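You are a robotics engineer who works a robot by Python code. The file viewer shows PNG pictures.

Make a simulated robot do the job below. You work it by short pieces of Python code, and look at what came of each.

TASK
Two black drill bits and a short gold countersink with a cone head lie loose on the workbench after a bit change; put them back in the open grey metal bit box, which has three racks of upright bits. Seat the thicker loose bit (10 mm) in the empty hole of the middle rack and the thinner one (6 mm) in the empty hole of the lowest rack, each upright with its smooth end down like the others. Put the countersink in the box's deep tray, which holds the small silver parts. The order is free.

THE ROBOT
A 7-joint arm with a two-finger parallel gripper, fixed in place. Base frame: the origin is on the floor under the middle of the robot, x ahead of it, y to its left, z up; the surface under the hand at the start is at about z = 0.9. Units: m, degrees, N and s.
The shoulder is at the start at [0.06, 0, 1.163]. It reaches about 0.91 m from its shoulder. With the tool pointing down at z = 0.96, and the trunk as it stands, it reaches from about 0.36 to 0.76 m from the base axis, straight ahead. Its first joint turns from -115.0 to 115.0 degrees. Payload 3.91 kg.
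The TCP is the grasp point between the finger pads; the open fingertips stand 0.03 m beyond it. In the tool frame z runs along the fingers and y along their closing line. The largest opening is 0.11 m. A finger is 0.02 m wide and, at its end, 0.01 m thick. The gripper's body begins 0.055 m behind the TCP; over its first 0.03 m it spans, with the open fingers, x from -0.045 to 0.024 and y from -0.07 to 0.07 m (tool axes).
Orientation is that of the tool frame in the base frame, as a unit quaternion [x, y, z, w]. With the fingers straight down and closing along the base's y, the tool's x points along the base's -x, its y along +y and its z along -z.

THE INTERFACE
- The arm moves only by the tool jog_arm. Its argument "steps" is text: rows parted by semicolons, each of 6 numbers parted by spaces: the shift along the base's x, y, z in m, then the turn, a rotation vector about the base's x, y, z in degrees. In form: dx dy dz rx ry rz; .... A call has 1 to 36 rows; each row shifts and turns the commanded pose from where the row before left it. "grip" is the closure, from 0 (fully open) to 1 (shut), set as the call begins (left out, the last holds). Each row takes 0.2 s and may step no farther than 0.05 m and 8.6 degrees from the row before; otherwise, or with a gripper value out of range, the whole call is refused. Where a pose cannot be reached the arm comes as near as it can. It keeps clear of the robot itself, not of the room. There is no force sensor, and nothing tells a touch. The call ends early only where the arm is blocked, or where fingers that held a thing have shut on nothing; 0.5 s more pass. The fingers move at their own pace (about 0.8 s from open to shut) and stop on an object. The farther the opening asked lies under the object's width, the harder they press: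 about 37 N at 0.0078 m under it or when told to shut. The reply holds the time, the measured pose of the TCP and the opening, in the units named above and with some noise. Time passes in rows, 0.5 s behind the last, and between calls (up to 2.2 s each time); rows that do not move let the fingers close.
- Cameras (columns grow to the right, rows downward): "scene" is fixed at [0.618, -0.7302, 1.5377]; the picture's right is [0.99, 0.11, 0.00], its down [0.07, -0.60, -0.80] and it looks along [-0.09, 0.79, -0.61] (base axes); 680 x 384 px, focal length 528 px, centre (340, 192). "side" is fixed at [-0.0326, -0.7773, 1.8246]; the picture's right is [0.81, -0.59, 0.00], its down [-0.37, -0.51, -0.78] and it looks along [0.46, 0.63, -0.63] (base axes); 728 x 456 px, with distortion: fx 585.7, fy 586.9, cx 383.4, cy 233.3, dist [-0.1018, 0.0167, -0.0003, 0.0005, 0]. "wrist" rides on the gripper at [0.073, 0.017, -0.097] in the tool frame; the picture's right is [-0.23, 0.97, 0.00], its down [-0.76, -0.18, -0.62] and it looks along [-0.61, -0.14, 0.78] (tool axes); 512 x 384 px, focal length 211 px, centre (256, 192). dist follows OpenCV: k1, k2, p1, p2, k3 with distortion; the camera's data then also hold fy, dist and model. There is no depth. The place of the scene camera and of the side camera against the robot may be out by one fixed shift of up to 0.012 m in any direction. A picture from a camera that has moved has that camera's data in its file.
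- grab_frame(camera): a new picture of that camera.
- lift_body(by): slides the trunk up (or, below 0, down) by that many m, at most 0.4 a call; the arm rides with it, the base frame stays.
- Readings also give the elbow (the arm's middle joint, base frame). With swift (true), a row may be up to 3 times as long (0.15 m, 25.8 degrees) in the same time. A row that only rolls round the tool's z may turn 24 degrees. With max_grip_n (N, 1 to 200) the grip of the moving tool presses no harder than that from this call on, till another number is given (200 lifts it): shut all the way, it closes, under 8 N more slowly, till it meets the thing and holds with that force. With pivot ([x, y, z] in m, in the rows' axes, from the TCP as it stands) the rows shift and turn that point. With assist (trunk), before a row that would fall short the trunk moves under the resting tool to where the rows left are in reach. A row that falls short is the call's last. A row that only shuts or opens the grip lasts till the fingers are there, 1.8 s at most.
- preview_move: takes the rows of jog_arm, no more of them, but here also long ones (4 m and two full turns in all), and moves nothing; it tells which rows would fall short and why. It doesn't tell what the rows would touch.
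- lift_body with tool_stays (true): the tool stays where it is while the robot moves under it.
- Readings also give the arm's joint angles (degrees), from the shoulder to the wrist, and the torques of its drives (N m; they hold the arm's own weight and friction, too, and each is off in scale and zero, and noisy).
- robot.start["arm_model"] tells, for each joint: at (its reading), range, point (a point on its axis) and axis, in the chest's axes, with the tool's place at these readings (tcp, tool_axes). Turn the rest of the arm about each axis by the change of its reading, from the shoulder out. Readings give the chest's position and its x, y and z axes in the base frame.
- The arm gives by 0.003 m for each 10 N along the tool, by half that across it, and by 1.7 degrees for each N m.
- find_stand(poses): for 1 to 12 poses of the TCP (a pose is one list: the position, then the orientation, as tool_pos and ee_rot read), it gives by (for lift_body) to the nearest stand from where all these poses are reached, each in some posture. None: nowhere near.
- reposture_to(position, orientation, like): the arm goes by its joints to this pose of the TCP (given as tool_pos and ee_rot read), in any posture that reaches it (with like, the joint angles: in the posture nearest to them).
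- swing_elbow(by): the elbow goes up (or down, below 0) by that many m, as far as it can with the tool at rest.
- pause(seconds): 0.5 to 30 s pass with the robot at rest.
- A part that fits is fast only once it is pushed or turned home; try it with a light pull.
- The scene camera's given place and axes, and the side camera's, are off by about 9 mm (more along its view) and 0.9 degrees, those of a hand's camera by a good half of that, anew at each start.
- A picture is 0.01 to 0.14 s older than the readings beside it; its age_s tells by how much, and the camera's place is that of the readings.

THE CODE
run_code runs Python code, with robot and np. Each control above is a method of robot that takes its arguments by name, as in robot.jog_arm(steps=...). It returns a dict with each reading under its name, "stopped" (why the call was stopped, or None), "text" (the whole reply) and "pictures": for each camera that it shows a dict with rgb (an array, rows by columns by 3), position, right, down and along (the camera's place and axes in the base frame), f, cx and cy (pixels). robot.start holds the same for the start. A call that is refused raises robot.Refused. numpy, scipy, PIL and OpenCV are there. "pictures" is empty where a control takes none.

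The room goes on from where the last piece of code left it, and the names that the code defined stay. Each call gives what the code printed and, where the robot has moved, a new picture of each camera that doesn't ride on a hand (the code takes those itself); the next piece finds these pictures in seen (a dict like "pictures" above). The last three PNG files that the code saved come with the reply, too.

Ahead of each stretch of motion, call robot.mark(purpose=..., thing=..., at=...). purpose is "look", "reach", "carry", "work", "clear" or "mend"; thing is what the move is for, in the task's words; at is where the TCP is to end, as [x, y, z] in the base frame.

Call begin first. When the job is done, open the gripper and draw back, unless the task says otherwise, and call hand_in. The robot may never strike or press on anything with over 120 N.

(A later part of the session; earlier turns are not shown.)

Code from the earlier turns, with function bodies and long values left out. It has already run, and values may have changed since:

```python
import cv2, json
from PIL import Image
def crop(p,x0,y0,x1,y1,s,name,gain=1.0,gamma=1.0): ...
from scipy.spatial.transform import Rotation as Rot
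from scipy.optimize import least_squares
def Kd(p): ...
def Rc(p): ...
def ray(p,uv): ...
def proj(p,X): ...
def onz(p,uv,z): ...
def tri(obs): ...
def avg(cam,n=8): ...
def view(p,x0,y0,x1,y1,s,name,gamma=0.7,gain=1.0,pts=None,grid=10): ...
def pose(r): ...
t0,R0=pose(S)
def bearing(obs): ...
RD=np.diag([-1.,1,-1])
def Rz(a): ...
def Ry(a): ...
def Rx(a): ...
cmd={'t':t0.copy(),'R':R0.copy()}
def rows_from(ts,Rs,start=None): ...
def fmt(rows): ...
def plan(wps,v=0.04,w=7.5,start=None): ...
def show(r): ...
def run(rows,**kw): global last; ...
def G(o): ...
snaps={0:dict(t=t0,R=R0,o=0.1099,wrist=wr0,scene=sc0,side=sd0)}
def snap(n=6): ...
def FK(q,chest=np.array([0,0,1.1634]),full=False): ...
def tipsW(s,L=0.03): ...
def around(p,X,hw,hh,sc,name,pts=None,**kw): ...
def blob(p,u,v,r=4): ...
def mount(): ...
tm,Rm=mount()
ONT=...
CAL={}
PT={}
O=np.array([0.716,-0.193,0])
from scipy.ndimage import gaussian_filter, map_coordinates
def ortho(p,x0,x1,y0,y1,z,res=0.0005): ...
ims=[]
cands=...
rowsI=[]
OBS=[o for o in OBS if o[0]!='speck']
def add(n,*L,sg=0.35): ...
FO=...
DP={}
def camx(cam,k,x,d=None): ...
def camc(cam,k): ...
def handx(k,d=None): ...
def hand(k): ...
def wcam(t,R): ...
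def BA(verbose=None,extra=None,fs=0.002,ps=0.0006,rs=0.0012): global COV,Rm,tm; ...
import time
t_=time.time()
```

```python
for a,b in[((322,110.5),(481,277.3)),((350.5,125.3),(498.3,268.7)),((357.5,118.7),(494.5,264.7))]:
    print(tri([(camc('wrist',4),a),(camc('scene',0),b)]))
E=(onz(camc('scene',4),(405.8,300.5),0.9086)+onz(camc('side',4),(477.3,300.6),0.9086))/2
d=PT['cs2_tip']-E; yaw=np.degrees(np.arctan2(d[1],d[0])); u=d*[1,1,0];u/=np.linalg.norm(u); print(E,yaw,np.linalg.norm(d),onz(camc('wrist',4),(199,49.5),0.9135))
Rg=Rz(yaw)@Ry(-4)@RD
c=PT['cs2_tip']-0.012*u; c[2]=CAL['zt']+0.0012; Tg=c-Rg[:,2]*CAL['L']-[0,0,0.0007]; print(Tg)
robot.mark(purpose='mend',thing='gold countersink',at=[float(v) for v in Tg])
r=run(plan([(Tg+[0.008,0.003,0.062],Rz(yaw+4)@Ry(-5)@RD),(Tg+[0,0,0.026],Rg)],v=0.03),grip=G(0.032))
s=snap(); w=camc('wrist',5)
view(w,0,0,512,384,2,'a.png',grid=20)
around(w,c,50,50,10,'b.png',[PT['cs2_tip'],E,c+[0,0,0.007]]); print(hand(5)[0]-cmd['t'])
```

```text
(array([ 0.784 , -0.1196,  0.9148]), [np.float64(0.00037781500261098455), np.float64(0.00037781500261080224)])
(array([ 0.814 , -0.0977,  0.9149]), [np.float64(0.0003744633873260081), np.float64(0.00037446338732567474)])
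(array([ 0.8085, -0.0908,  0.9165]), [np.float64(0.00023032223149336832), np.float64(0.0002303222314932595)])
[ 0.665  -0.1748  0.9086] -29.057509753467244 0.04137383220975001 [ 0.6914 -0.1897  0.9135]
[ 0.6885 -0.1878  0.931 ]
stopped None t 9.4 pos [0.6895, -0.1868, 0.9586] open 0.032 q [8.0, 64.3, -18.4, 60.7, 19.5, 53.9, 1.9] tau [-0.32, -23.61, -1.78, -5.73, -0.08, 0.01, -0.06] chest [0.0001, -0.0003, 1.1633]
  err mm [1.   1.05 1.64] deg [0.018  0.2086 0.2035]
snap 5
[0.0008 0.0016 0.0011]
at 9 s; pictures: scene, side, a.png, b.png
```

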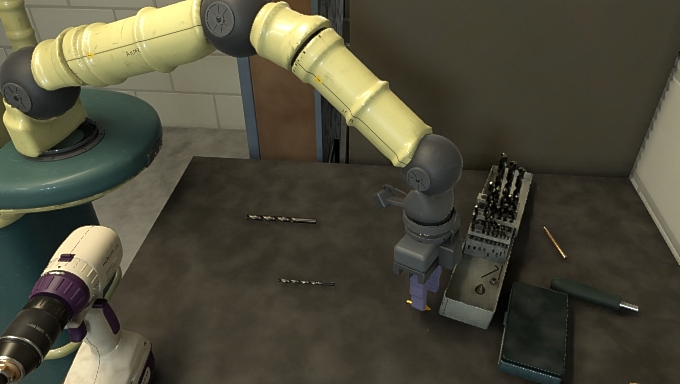

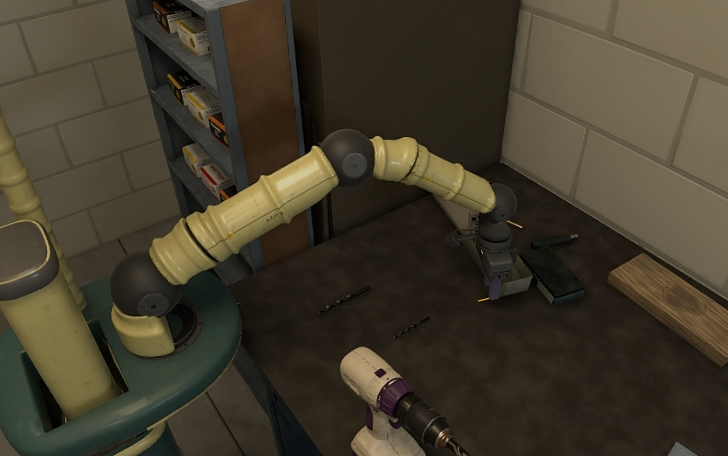

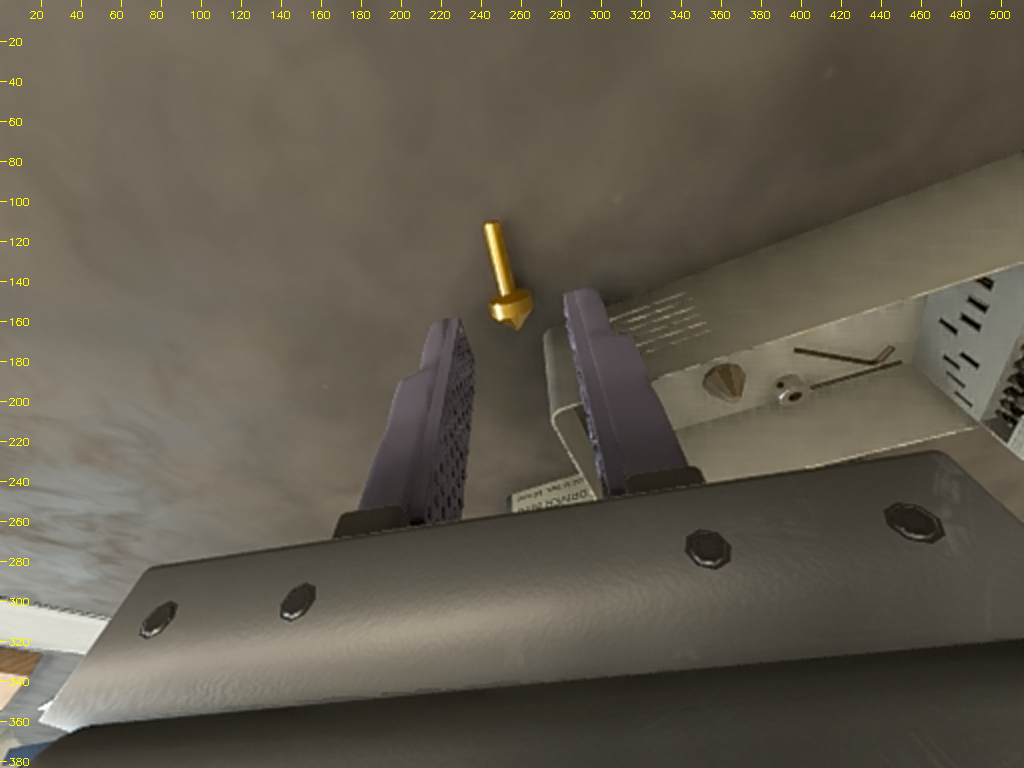

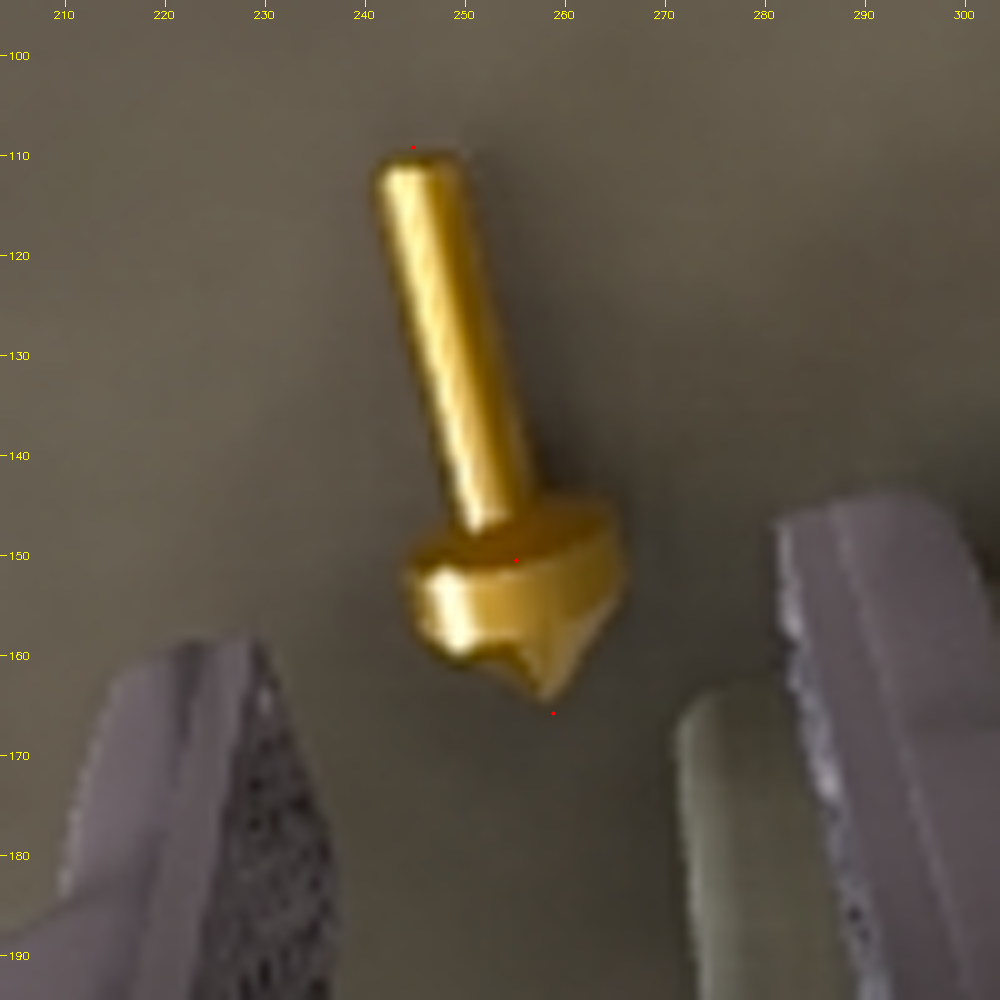

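```python
r=run(plan([(Tg+[0,-0.001,-0.0005],Rg)],v=0.012))
r=run(np.zeros((1,6)),grip=1.0,max_grip_n=15)
s=snap(3); print(hand(6)[0]-cmd['t'])
robot.mark(purpose='carry',thing='gold countersink',at=[0.765,-0.178,0.942])
r=run(plan([(cmd['t']+[0,0,0.035],Rg)],v=0.018))
s=snap(3)
Image.fromarray(np.hstack([view(snaps[k]['wrist'],215,115,295,205,7,'b.png') for k in(6,7)])).save('b.png')
```

```text
stopped None t 10.5 pos [0.6896, -0.1885, 0.9319] open 0.032 q [8.4, 66.7, -17.8, 60.5, 19.7, 51.6, 1.6] tau [-0.51, -24.41, -1.97, -5.03, -0.03, -0.09, -0.03] chest [0.0003, -0.0005, 1.1633]
  err mm [1.1  0.34 1.45] deg [-0.0967  0.2384  0.3106]
stopped None t 11.9 pos [0.6898, -0.1885, 0.9319] open 0.015 q [8.3, 66.8, -18.0, 60.3, 19.8, 51.8, 2.1] tau [-0.41, -24.46, -1.98, -5.62, -0.11, 0.04, 0.02] chest [0.0003, -0.0004, 1.1632]
  err mm [1.3  0.34 1.45] deg [0.0219 0.2076 0.0926]
snap 6
[0.0004 0.001  0.0005]
stopped None t 12.8 pos [0.689, -0.1882, 0.9655] open 0.015 q [8.2, 63.6, -18.4, 60.8, 19.0, 54.6, 2.3] tau [-0.7, -23.49, -2.22, -5.73, -0.12, 0.02, 0.02] chest [0.0003, -0.0004, 1.1632]
  err mm [0.5  0.64 0.05] deg [0.0219 0.2076 0.0926]
snap 7
at 13 s; pictures: scene, side, b.png
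```

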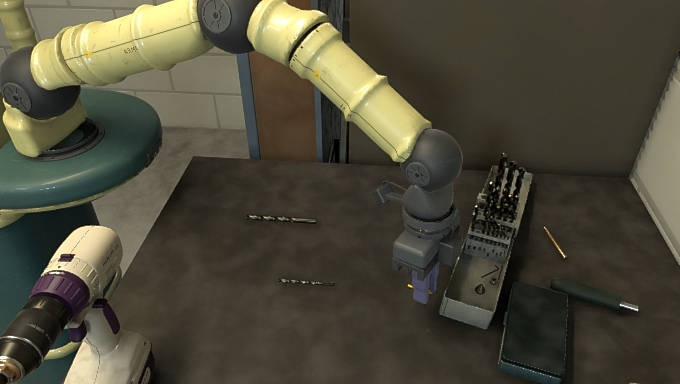

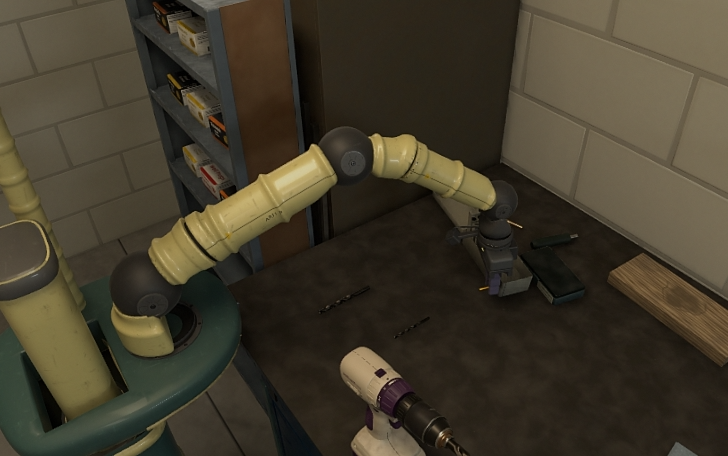

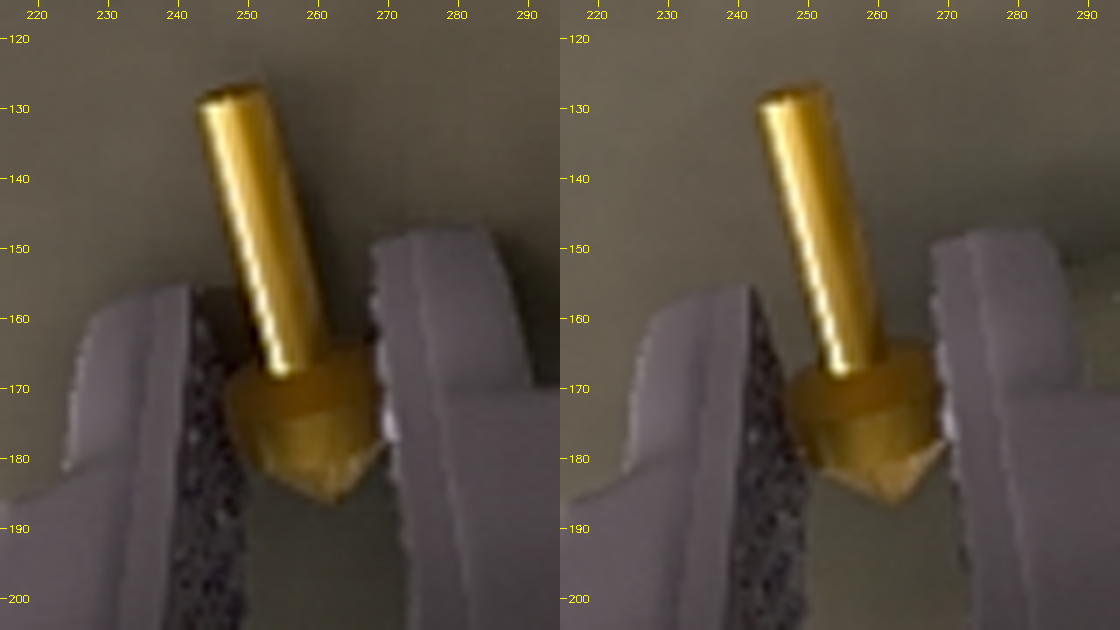

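```python
w4=camc('wrist',4);w5=camc('wrist',5)
a=-17.6; e1=Rz(a)[:,0]; e2=Rz(a)[:,1]
def B(X): X=np.array(X)-O; return np.array([X@e1,X@e2,X[2]])
def Bi(a,b,z): return O+a*e1+b*e2+[0,0,z]
for z in(0.946,0.949):
    print(z)
    for uv in[(210.3,110),(216,128),(231,171),(220,102),(300,87.5),(400,69),(500,52),(300,164),(370,153)]: print(uv,B(onz(w4,uv,z)))
    for uv in[(276.5,210),(296,247),(330,189.5),(500,134.5)]: print('5',uv,B(onz(w5,uv,z)))
print('cone edge',B(onz(w4,(283.4,120),0.9137)),B(PT['conetop']))
```

```text
0.946
(210.3, 110) [ 0.0064 -0.0032  0.946 ]
(216, 128) [ 0.0223 -0.0037  0.946 ]
(231, 171) [ 0.0724 -0.0042  0.946 ]
(220, 102) [0.0018 0.0058 0.946 ]
(300, 87.5) [0.0022 0.0645 0.946 ]
(400, 69) [0.0025 0.1325 0.946 ]
(500, 52) [0.0037 0.1958 0.946 ]
(300, 164) [0.0774 0.0643 0.946 ]
(370, 153) [0.0772 0.1308 0.946 ]
5 (276.5, 210) [ 0.0059 -0.0026  0.946 ]
5 (296, 247) [ 0.0564 -0.0042  0.946 ]
5 (330, 189.5) [0.0029 0.0354 0.946 ]
5 (500, 134.5) [0.003  0.1255 0.946 ]
0.949
(210.3, 110) [ 0.0049 -0.0024  0.949 ]
(216, 128) [ 0.0204 -0.0029  0.949 ]
(231, 171) [ 0.0695 -0.0033  0.949 ]
(220, 102) [0.0003 0.0064 0.949 ]
(300, 87.5) [0.0008 0.0639 0.949 ]
(400, 69) [0.001  0.1306 0.949 ]
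(500, 52) [0.0022 0.1927 0.949 ]
(300, 164) [0.0745 0.0638 0.949 ]
(370, 153) [0.0743 0.129  0.949 ]
5 (276.5, 210) [ 0.0027 -0.0017  0.949 ]
5 (296, 247) [ 0.0518 -0.0032  0.949 ]
5 (330, 189.5) [-0.0002  0.0352  0.949 ]
5 (500, 134.5) [-0.0001  0.1226  0.949 ]
cone edge [0.0465 0.0542 0.9137] [0.0463 0.062  0.9282]
at 13 s; pictures: none, as the robot has not moved
```

```python
Rp=Rz(-17.6)@Ry(-10)@RD
Tp=Bi(0.042,0.0275,0.9185)-Rp[:,2]*CAL['L']-[0,0,0.001]; print(Tp)
rows=plan([(cmd['t']+[0.006,0,0.026],Rz(-26)@Ry(-5)@RD),(Tp+[-0.03,0,0.06],Rz(-20)@Ry(-9)@RD),(Tp+[0,0,0.045],Rp)],v=0.025)
rows=np.vstack([rows,plan([(Tp,Rp)],v=0.014,start=(Tp+[0,0,0.045],Rp))])
pv=robot.preview_move(steps=fmt(rows))['text'];print(pv)
if 'every row' in pv:
    robot.mark(purpose='carry',thing='gold countersink',at=[float(v) for v in Tp])
    r=run(rows); s=snap(4); print(B(hand(8)[0]+hand(8)[1][:,2]*CAL['L']))
    view(s['wrist'],0,0,512,384,2,'a.png',grid=20); view(s['scene'],425,240,525,340,8,'b.png')
```

```text
[ 0.7602 -0.1782  0.9422]
every row is in reach
stopped None t 15.0 pos [0.7598, -0.1781, 0.9426] open 0.015 q [9.7, 75.2, -15.4, 38.0, 16.7, 58.1, -2.6] tau [-0.52, -26.26, -1.27, -5.82, -0.05, -0.07, 0.0] chest [0.0003, -0.0005, 1.1633]
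  err mm [-0.4   0.07  0.39] deg [ 0.1222 -0.114   0.182 ]
snap 8
[0.0436 0.0282 0.9184]
at 15 s; pictures: scene, side, a.png, b.png
```

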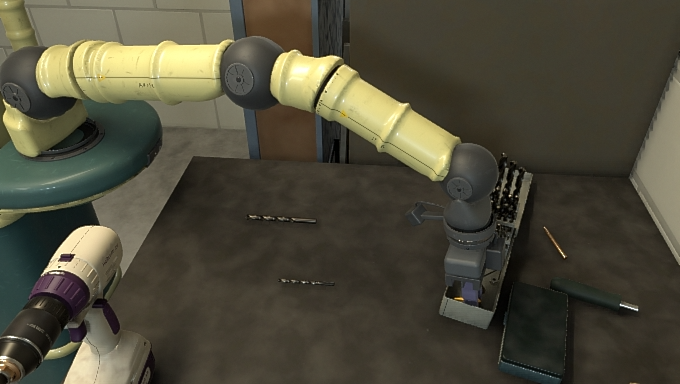

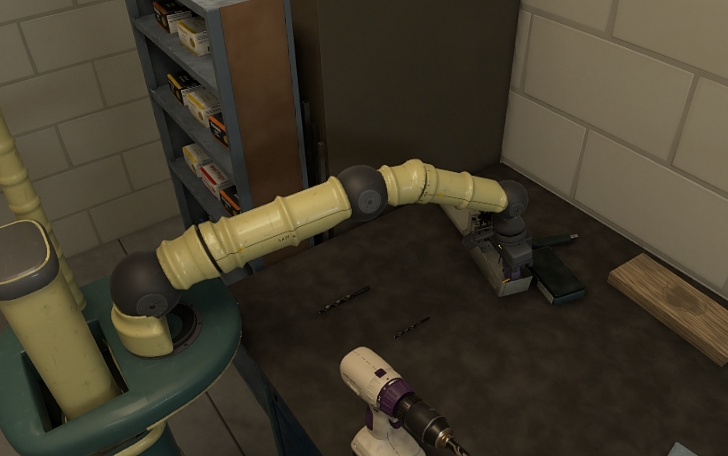

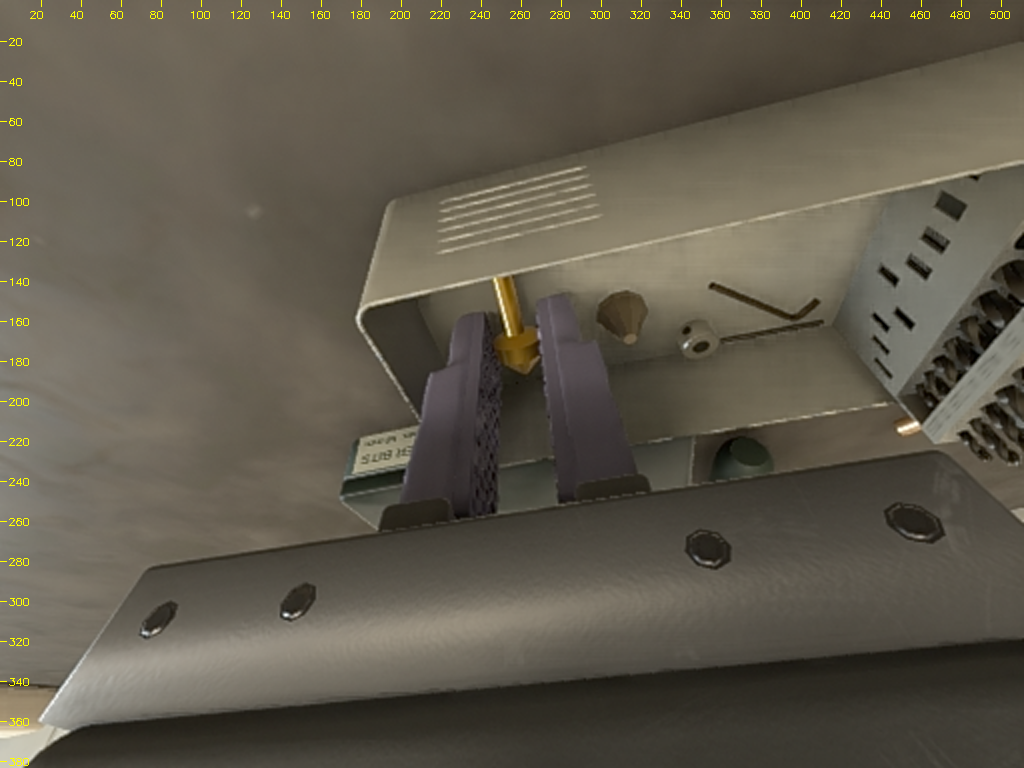

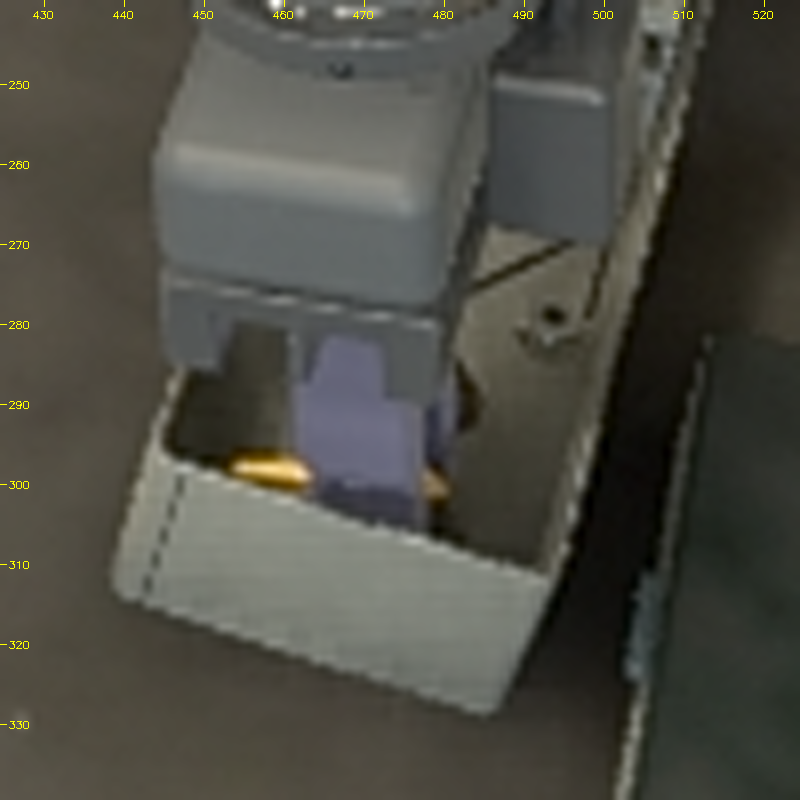

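```python
Tv=np.array([0.715,-0.15,1.045]);Rv=Rz(-3)@Ry(-12)@RD
print(proj(wcam(Tv,Rv),[PT['Hm'],PT['Hl'],[0.786,-0.046,1.05],PT['b1']]))
robot.mark(purpose='clear',thing='gold countersink',at=[float(v) for v in Tv])
r=run(np.zeros((1,6)),grip=G(0.0215))
r=run(plan([(Tp+[0,0,0.045],Rp),(Tp+[-0.012,0.008,0.08],Rz(-11)@Ry(-11)@RD),(Tv,Rv)],v=0.025))
s=snap(10); w=camc('wrist',9)
view(w,0,0,512,384,2,'a.png',grid=20)
around(w,PT['Hm']+[0,0,0.02],75,60,7,'b.png',[PT['Hm'],PT['Hl']])
```

```text
[[392.6379 152.2886]
 [355.8705 145.5315]
 [427.1949 223.1926]
 [490.6899 291.6856]]
stopped None t 15.6 pos [0.76, -0.1781, 0.9424] open 0.0217 q [9.7, 75.3, -15.4, 37.8, 16.7, 58.2, -2.6] tau [-0.46, -25.76, -1.17, -6.1, -0.06, -0.15, -0.06] chest [0.0003, -0.0004, 1.1633]
  err mm [-0.2   0.07  0.19] deg [ 0.1222 -0.114   0.182 ]
stopped None t 17.2 pos [0.7168, -0.1504, 1.0463] open 0.0217 q [7.2, 54.9, -13.5, 63.5, 17.2, 51.4, -20.5] tau [-0.2, -22.35, -1.34, -6.22, -0.02, -0.1, -0.01] chest [0.0002, -0.0005, 1.1632]
  err mm [ 1.8  -0.4   1.29] deg [ 0.04   -0.289   0.3546]
snap 9
at 18 s; pictures: scene, side, a.png, b.png
```

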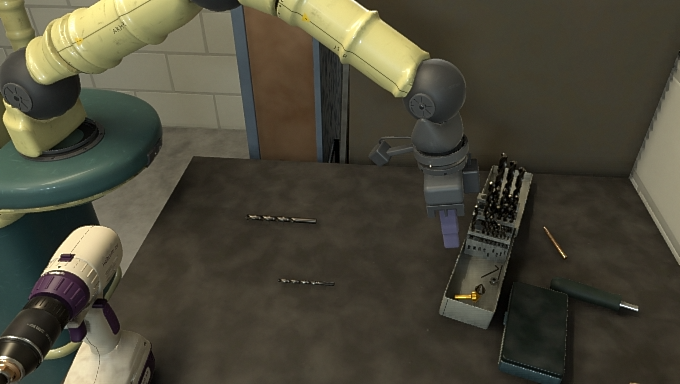

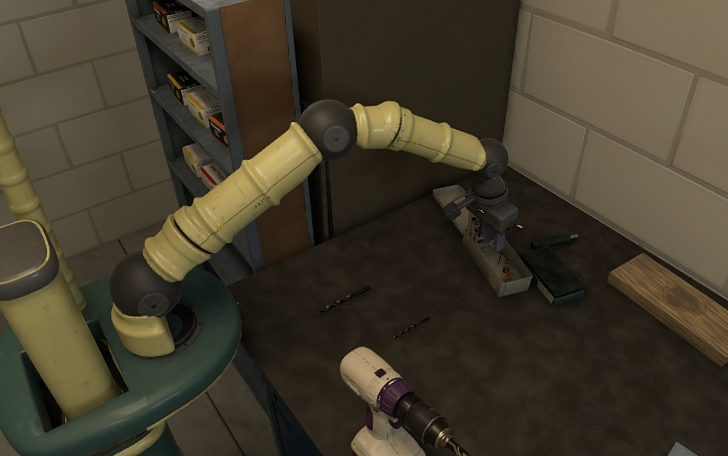

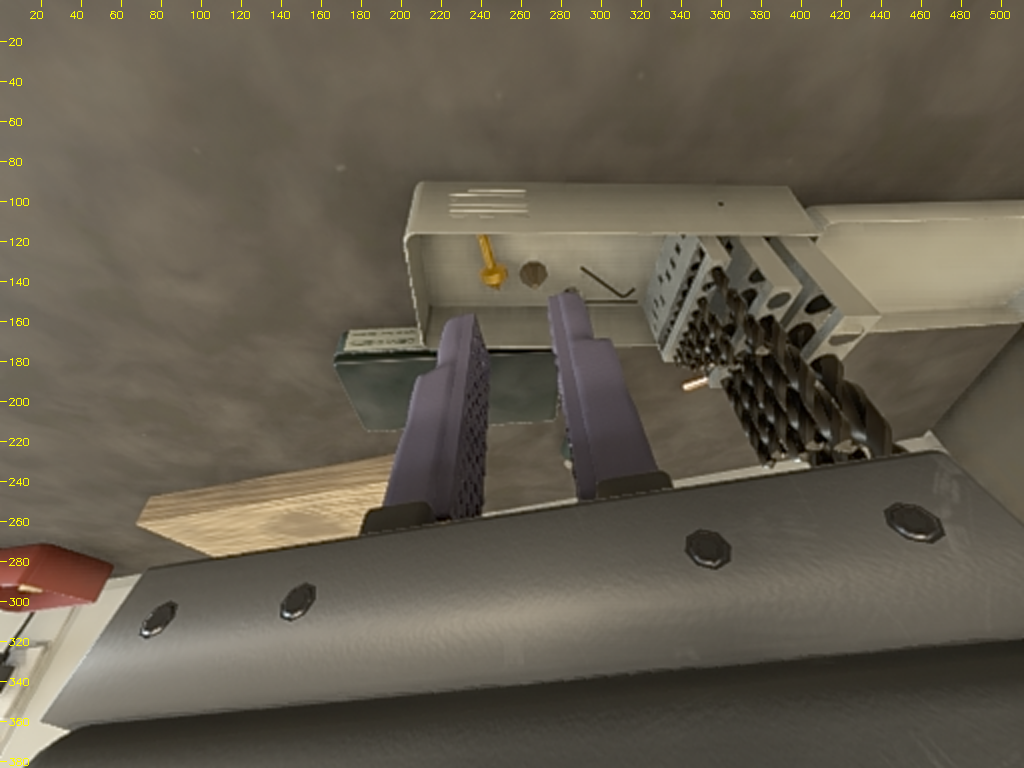

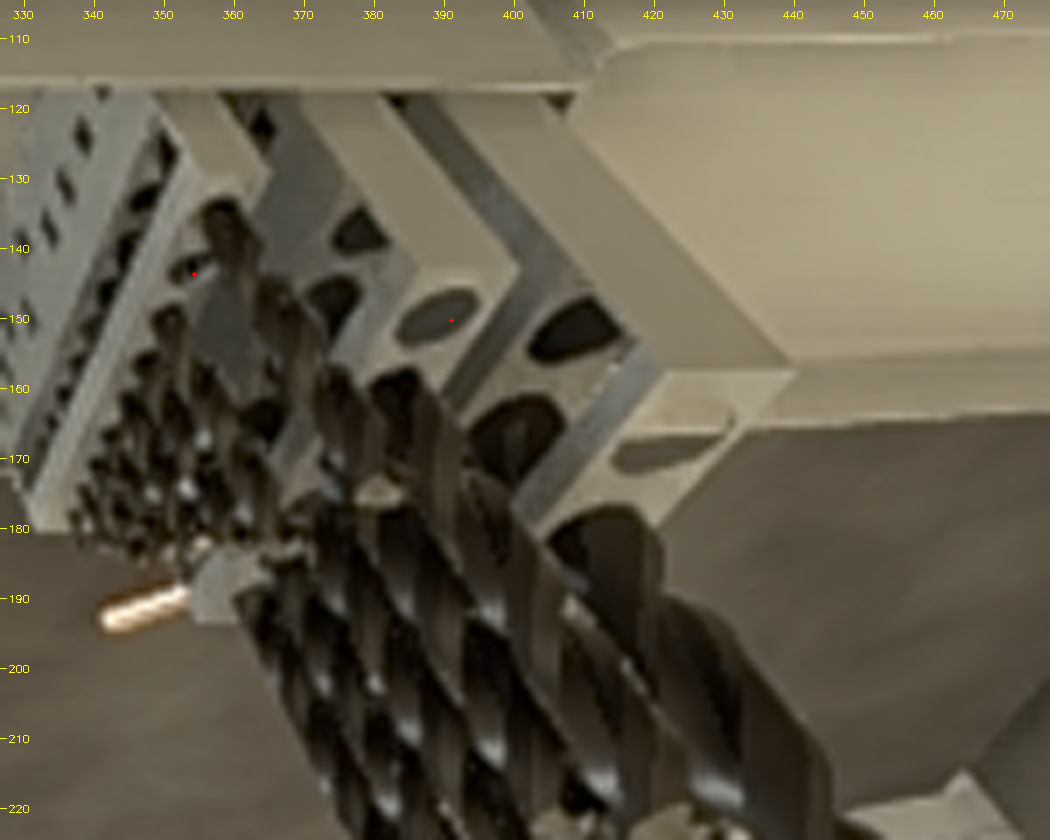

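```python
view(snaps[9]['wrist'],335,110,415,185,13,'a.png',grid=5,gamma=0.8)
view(snaps[4]['wrist'],390,65,505,150,10,'b.png',grid=5,gamma=0.8)
view(snaps[8]['wrist'],205,70,365,190,7,'c.png',grid=10,gamma=0.8)
def findspeck(n,k,r=3):
    p=camc('wrist',k);u,v=proj(p,PT[n])[0];u=int(round(u));v=int(round(v))
    if 10<u<501 and 10<v<373:
        g=p['rgb'].mean(2)[v-10:v+11,u-10:u+11];g=g-gaussian_filter(g,3)
        j=np.unravel_index(np.argmax(gaussian_filter(g,0.9)[6:15,6:15]),(9,9));b=blob(p,u-4+j[1],v-4+j[0],r)
        print(n,k,(u,v),np.round(b,2),round(g[6:15,6:15].max(),1),round(g.std(),1)); return b
for k in(5,8,9):
    for n in('speck','speck2','speck4'): findspeck(n,k,4)
def dblob(p,u,v,r=4): return blob({'rgb':255-p['rgb']},u,v,r)
print(dblob(snaps[4]['wrist'],417,47),dblob(snaps[9]['wrist'],360,102))
```

```text
speck 5 (228, 175) [222.86 172.64] 12.9 6.5
speck2 5 (308, 100) [308.17  98.86] 7.2 1.2
speck4 5 (162, 194) [161.98 192.52] 8.2 0.9
speck 8 (123, 103) [126.08 105.46] 13.2 2.2
speck4 8 (14, 118) [ 18.61 119.47] 5.7 1.0
speck 9 (170, 85) [169.55  83.42] 17.0 2.1
speck2 9 (249, 48) [248.89  47.09] 8.3 1.1
speck4 9 (98, 76) [97.79 74.69] 8.4 0.9
[416.5342  47.5443] [359.9533 101.5008]
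at 18 s; pictures: a.png, b.png, c.png
```

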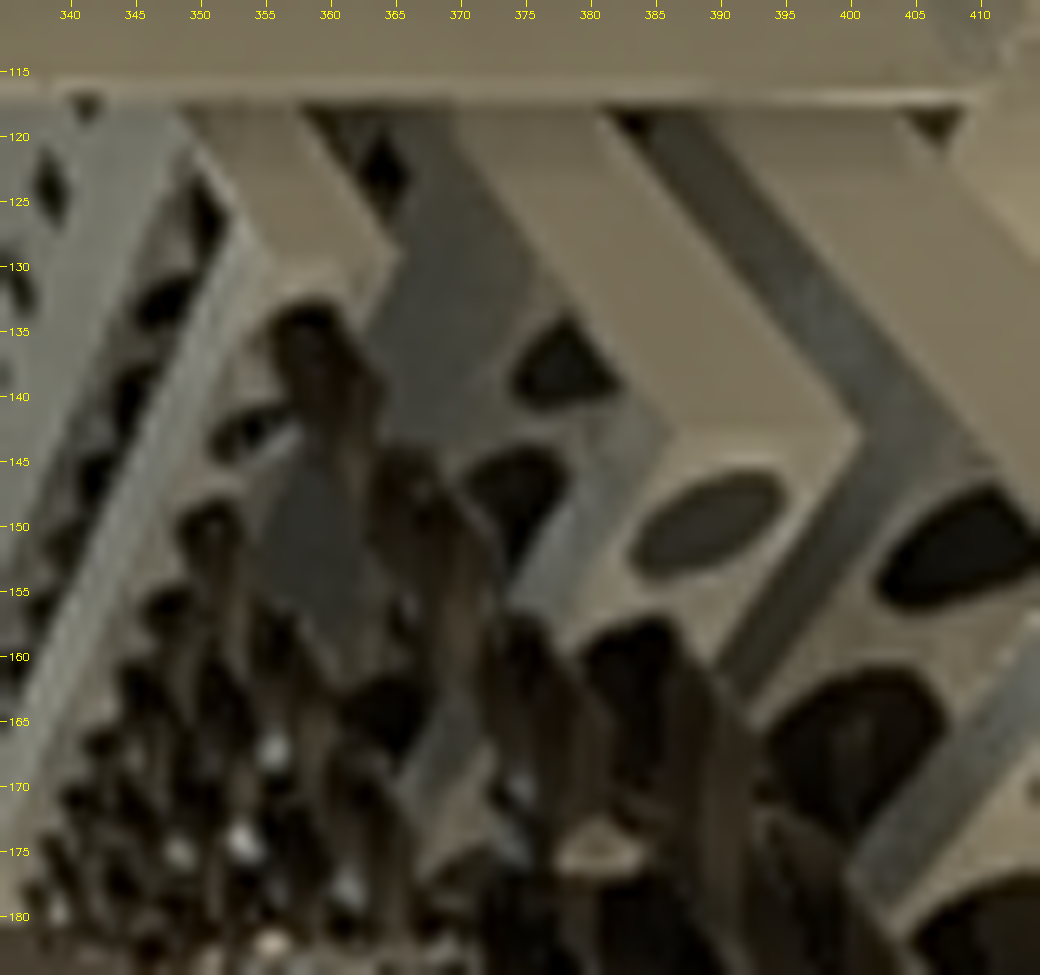

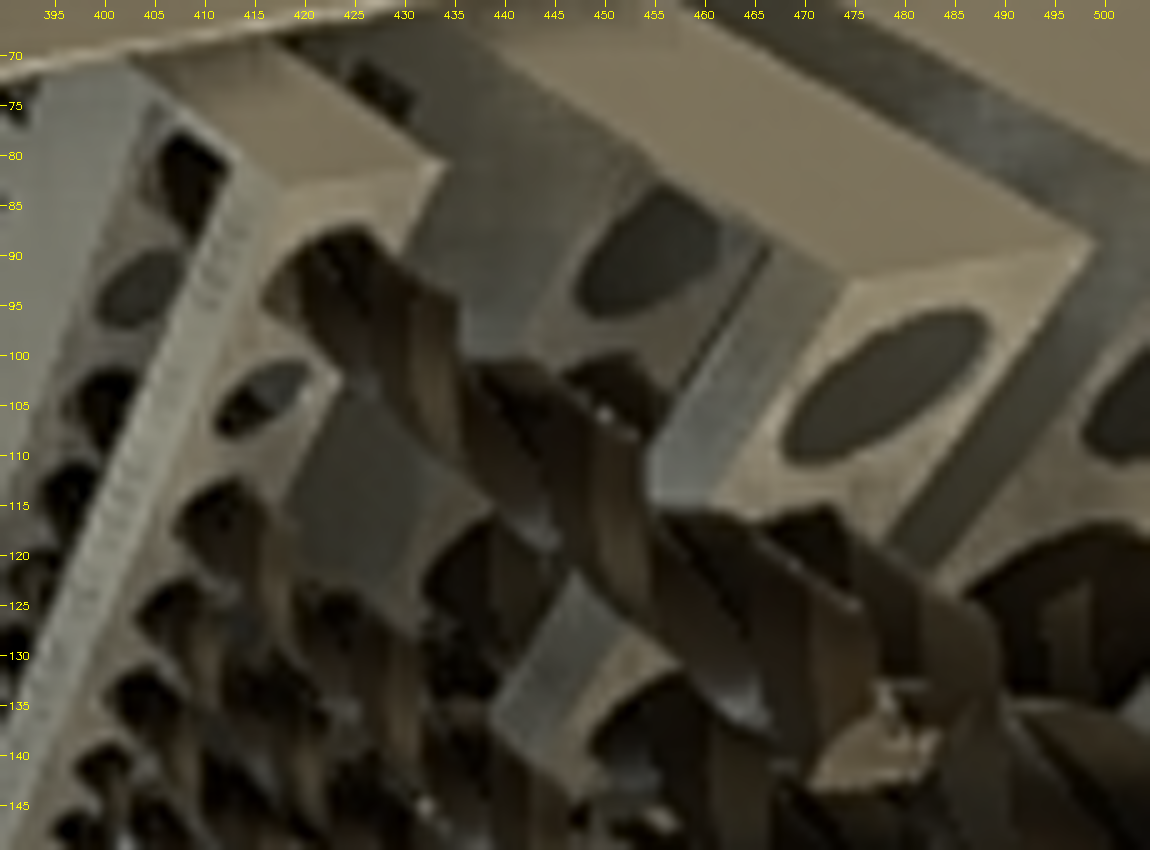

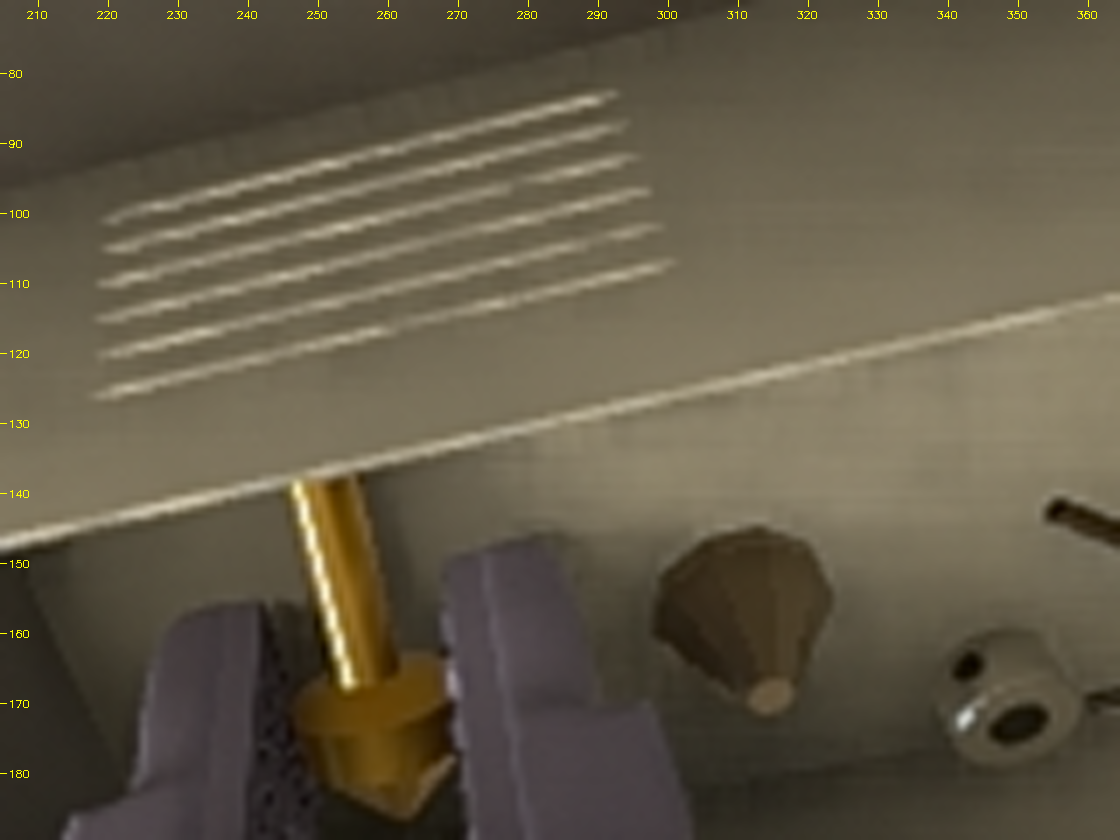

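```python
OBS=[o for o in OBS if o[0] not in('Hm','Hl')]
add('speck',('w',8,126.08,105.46),('w',9,169.55,83.42)); add('speck2',('w',5,308.17,98.86),('w',9,248.89,47.09)); add('speck4',('w',5,161.98,192.52),('w',8,18.6,119.5),('w',9,97.79,74.69))
add('rivet',('w',4,416.53,47.54),('w',9,359.95,101.5))
add('st1',('w',8,219,101),sg=.6);add('st2',('w',8,292.7,82.7),sg=.6);add('st3',('w',8,218,126.2),sg=.6);add('st4',('w',8,301,107),sg=.6)
add('conetop',('w',8,314.6,168.9),sg=.4);add('nuttop',('w',8,350,172.5),sg=.4)
b=dblob(snaps[5]['wrist'],396,197,3); print(b); add('nuttop',('w',5,*b),sg=.5)
add('cs2_tip',('w',5,258.2,164.7),sg=.6);add('cs2_end',('w',5,245.2,110),sg=.7)
add('Hm',('w',4,478.1,103.2),('w',9,389,149.9),sg=.3);add('Hm',('c',0,479.7,213),('s',0,476.3,223.7),sg=1)
add('Hl',('w',4,416.1,104.3),('w',9,354.4,142.8),sg=.4);add('Hl',('c',0,477.5,231),('s',0,482.2,235.2),sg=.7)
add('m_fl',('w',4,474.6,92.6),('w',9,386.3,143),sg=.5);add('m_bl',('w',4,499.3,88.6),('w',9,401.2,142.8),sg=.5)
add('l_fl',('w',4,417.8,83.5),('w',9,355.5,129.6),sg=.6);add('l_bl',('w',4,434.3,80.7),('w',9,365.3,129.2),sg=.5)
add('l_fr',('w',4,385,161.8),('w',9,331.3,180.3),sg=.6)
add('top65',('w',4,478,139),('w',9,381,175),('c',0,475.7,205.3),sg=1.2)
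add('t_fl',('w',9,421.8,157.8),('c',0,476.5,197.5),sg=.8);add('t_bl',('w',9,440.3,157.6),('c',0,478.7,192.3),('s',0,469.3,210.5),sg=.8)
add('Ht',('w',9,422.8,166.7),('c',0,484,196.3),sg=.8)
add('top95',('w',9,422.5,224),('c',0,490.5,182),('s',0,482.7,199.7),sg=1.5)
BA(verbose=['H','m_','l_','t_','top'],ps=0.0008)
for n in PT:
    if n.startswith(('H','m_','l_','t_','top','b1','b2','b3','riv','st')): print(n,B(PT[n]))
w4=camc('wrist',4);w9=camc('wrist',9)
def closest_z(p,uv,X):
    o,v=ray(p,uv); t=((X-o)[:2]@v[:2])/(v[:2]@v[:2]); return o+t*v
print('lower plate',B(closest_z(w4,(404.3,93.3),PT['Hl'])),B(closest_z(w4,(455.3,88.8),PT['Hm'])),B(closest_z(w9,(378.8,137.3),PT['Hm'])))
```

```text
[396.8195 197.8665]
cost 36.39652194454888 n 214
{'scene': array([0.0051, 0.0011, 0.0001, 0.0013, 0.0047, 0.0145, 0.0002]), 'side': array([ 0.0046,  0.    ,  0.0043, -0.0029, -0.0005,  0.0058,  0.0002]), 'wrist': array([-0.0026, -0.0003,  0.0053,  0.0037,  0.0018,  0.0088,  0.0006]), 'L': np.float64(0.02529738563562753), 'do': np.float64(0.000686338598141287), 'hw': np.float64(0.009724527780999116), 'zt': np.float64(0.9048142417407452), 'rd': np.float64(-0.0003374624231124791)}
touch z 0.9301116273763728 +- 0.000620257350012441
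 d 0 [0.1  0.02 0.41] [-0.01 -0.02  0.  ] hand-reading [1.19 1.19 0.61] hand-cmd [1.19 1.19 0.61]
 d 1 [-0.18 -0.67 -0.61] [ 0.01  0.02 -0.02] hand-reading [-0.03 -0.94 -0.38] hand-cmd [0.07 1.46 0.03]
 d 2 [ 0.49 -0.39 -1.16] [-0.    0.   -0.01] hand-reading [-0.64  0.03 -0.27] hand-cmd [-0.14 -0.57  0.14]
 d 3 [-0.2   0.16  0.54] [ 0.02 -0.02  0.  ] hand-reading [-0.85  1.24  0.77] hand-cmd [0.54 0.15 0.46]
 d 4 [-0.1   0.69 -0.24] [ 0.06  0.02 -0.06] hand-reading [ 0.57 -0.32  0.35] hand-cmd [-0.25  0.1   2.62]
 d 5 [ 0.46 -0.04  0.23] [-0.01 -0.01  0.02] hand-reading [ 0.28  0.39 -0.26] hand-cmd [1.28 1.44 1.38]
 d 8 [-1.66  0.13  0.28] [-0.    0.02 -0.03] hand-reading [0.44 0.01 0.75] hand-cmd [0.04 0.08 1.14]
 d 9 [0.51 0.12 0.37] [-0.03 -0.03  0.06] hand-reading [0.12 1.25 0.59] hand-cmd [1.92 0.85 1.88]
Hl [ 0.777  -0.0654  0.9645] [1.4 0.9 2.8]
Hm [ 0.7769 -0.0428  0.9842] [1.9 1.4 2.9]
Ht [ 0.7856 -0.0235  1.0037] [1.8 1.5 2.8]
l_bl [ 0.763  -0.0574  0.9661] [2.8 2.  4.1]
l_fl [ 0.7619 -0.0653  0.9639] [3.5 2.2 5. ]
l_fr [ 0.8163 -0.089   0.9717] [9.6 2.7 8. ]
m_bl [ 0.7718 -0.0343  0.9843] [2.5 2.1 3.4]
m_fl [ 0.7661 -0.0478  0.9859] [2.5 1.9 3.5]
t_bl [ 0.7783 -0.0134  1.0042] [1.8 1.7 2.8]
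t_fl [ 0.773  -0.0283  1.0045] [1.7 1.5 2.8]
top65 [ 0.7661 -0.0648  1.0172] [2.1 1.4 2.8]
top95 [ 0.785  -0.0494  1.0531] [2.7 1.9 2.9]
  res (('scene', 0), 'Hm', array([-1.7035, -0.1606]))
b1 [0.0304 0.1807 1.0937]
b2 [0.0459 0.1816 1.083 ]
b3 [0.0613 0.1824 1.0744]
Hl [0.0196 0.14   0.9645]
Hm [0.0126 0.1616 0.9842]
st1 [-0.0024  0.0169  0.9135]
st2 [-0.002   0.0554  0.9137]
st3 [-0.0003  0.0172  0.9349]
st4 [0.     0.0552 0.9351]
Ht [0.0151 0.1826 1.0037]
l_bl [0.0038 0.1435 0.9661]
l_fl [0.0051 0.1356 0.9639]
l_fr [0.0641 0.1294 0.9717]
m_bl [0.0052 0.1682 0.9843]
m_fl [0.0039 0.1535 0.9859]
rivet [0.0002 0.1538 0.9227]
t_bl [0.0051 0.1901 1.0042]
t_fl [0.0045 0.1742 1.0045]
top65 [0.009  0.1373 1.0172]
top95 [0.0223 0.1577 1.0531]
lower plate [0.0196 0.14   0.9483] [0.013  0.1614 0.9645] [0.0133 0.1611 0.9651]
at 18 s; pictures: none, as the robot has not moved
```

```python
def orthoB(p,a0,a1,b0,b1,z,res=0.0001):
    A,Bb=np.meshgrid(np.arange(a0,a1,res),np.arange(b1,b0,-res))
    X=O+A.reshape(-1,1)*e1+Bb.reshape(-1,1)*e2+[0,0,z]
    m=proj(p,X).reshape(A.shape+(2,)).astype(np.float32)
    im=cv2.remap(p['rgb'].astype(np.float32),m[...,0],m[...,1],cv2.INTER_CUBIC)
    im=(255*(np.clip(im,0,255)/255)**0.7).astype(np.uint8).copy()
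    for a in np.arange(np.ceil(a0*200)/200,a1,0.005):
        x=int(round((a-a0)/res)); cv2.line(im,(x,0),(x,8),(255,255,0),1); cv2.putText(im,'%d'%round(a*1000),(x-8,20),0,0.35,(255,255,0),1)
    for b in np.arange(np.ceil(b0*200)/200,b1,0.005):
        y=int(round((b1-b)/res)); cv2.line(im,(0,y),(8,y),(255,255,0),1); cv2.putText(im,'%d'%round(b*1000),(10,y+4),0,0.35,(255,255,0),1)
    return im
cs=[w4,w9,camc('scene',0)]
Image.fromarray(np.vstack([np.hstack([orthoB(p,0,0.04,0.145,0.177,PT['Hm'][2]) for p in cs]),np.hstack([orthoB(p,0,0.04,0.125,0.155,PT['Hl'][2]) for p in cs]),np.hstack([orthoB(p,0,0.04,0.125,0.155,0.9483) for p in cs])])).save('a.png')
d=PT['sm_end']-PT['sm_tip']; yaw6=np.degrees(np.arctan2(d[1],d[0])); u6=Rz(yaw6)[:,0]; print(PT['sm_end'],PT['sm_tip'],yaw6,np.linalg.norm(d))
Tg=PT['sm_end']-0.0855*u6; Tg[2]=0.9292; Rg=Rz(yaw6-180)@RD
rows=plan([([0.63,-0.15,1.04],Rz(-62)@Ry(-3)@RD),([0.53,-0.149,1.01],Rz(-125)@RD),(Tg+[0,0,0.028],Rg)],w=8)
print(len(rows),robot.preview_move(steps=fmt(rows))['text'])
```

```text
[ 0.5502 -0.1496  0.9078] [ 0.4578 -0.1485  0.9071] -0.6979521278425483 0.09235702032051171
23 every row is in reach
at 18 s; pictures: scene, side, a.png
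```

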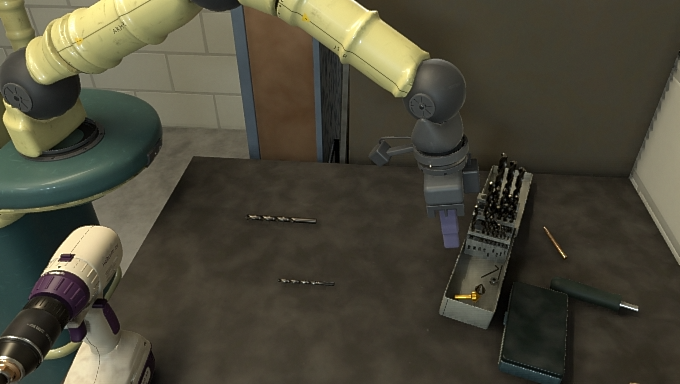

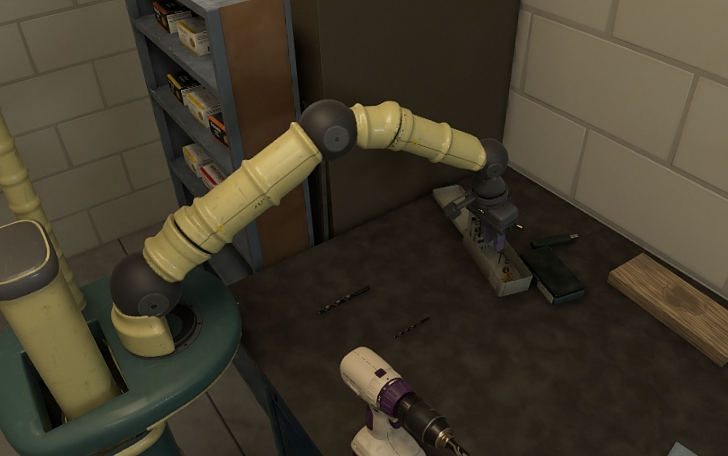

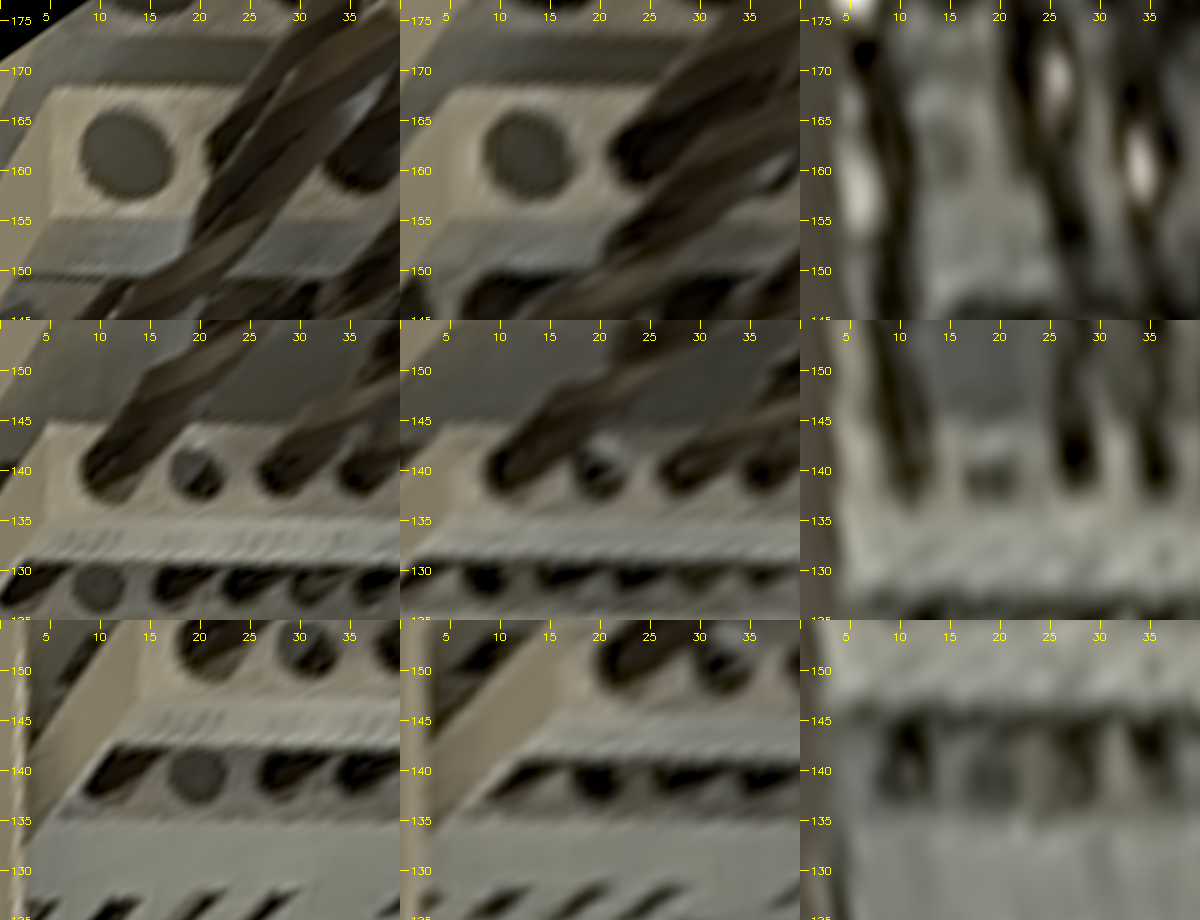

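```python
robot.mark(purpose='reach',thing='thinner drill bit (6 mm)',at=[float(v) for v in Tg])
r=run(rows)
s=snap(8); w=camc('wrist',10); print(hand(10)[0]-cmd['t'])
view(w,0,0,512,384,2,'a.png',grid=20,pts=proj(w,[PT[k] for k in('sm_tip','sm_end','big_tip','big_end','chip1','chip2')]))
view(w,200,0,300,160,6,'b.png',pts=proj(w,[PT[k] for k in('sm_tip','sm_end')]))
sh=dict(s);sh['t'],sh['R']=hand(10)
Image.fromarray(np.hstack([around(camc(c,10),s['t']-[0,0,0.02],25,25,12,'c.png',tipsW(sh,CAL['L'])) for c in('scene','side')])).save('c.png')
```

```text
stopped None t 23.2 pos [0.4649, -0.1479, 0.9581] open 0.0217 q [-14.9, 51.5, -48.3, 118.0, 62.4, 41.2, 105.4] tau [-0.69, -16.71, -5.06, -2.68, -0.14, 0.11, -0.02] chest [0.0004, -0.0003, 1.1638]
  err mm [0.21 0.69 0.89] deg [-0.0002 -0.1145  0.0104]
snap 10
[0.0006 0.0029 0.0021]
at 23 s; pictures: scene, side, a.png, b.png, c.png
```

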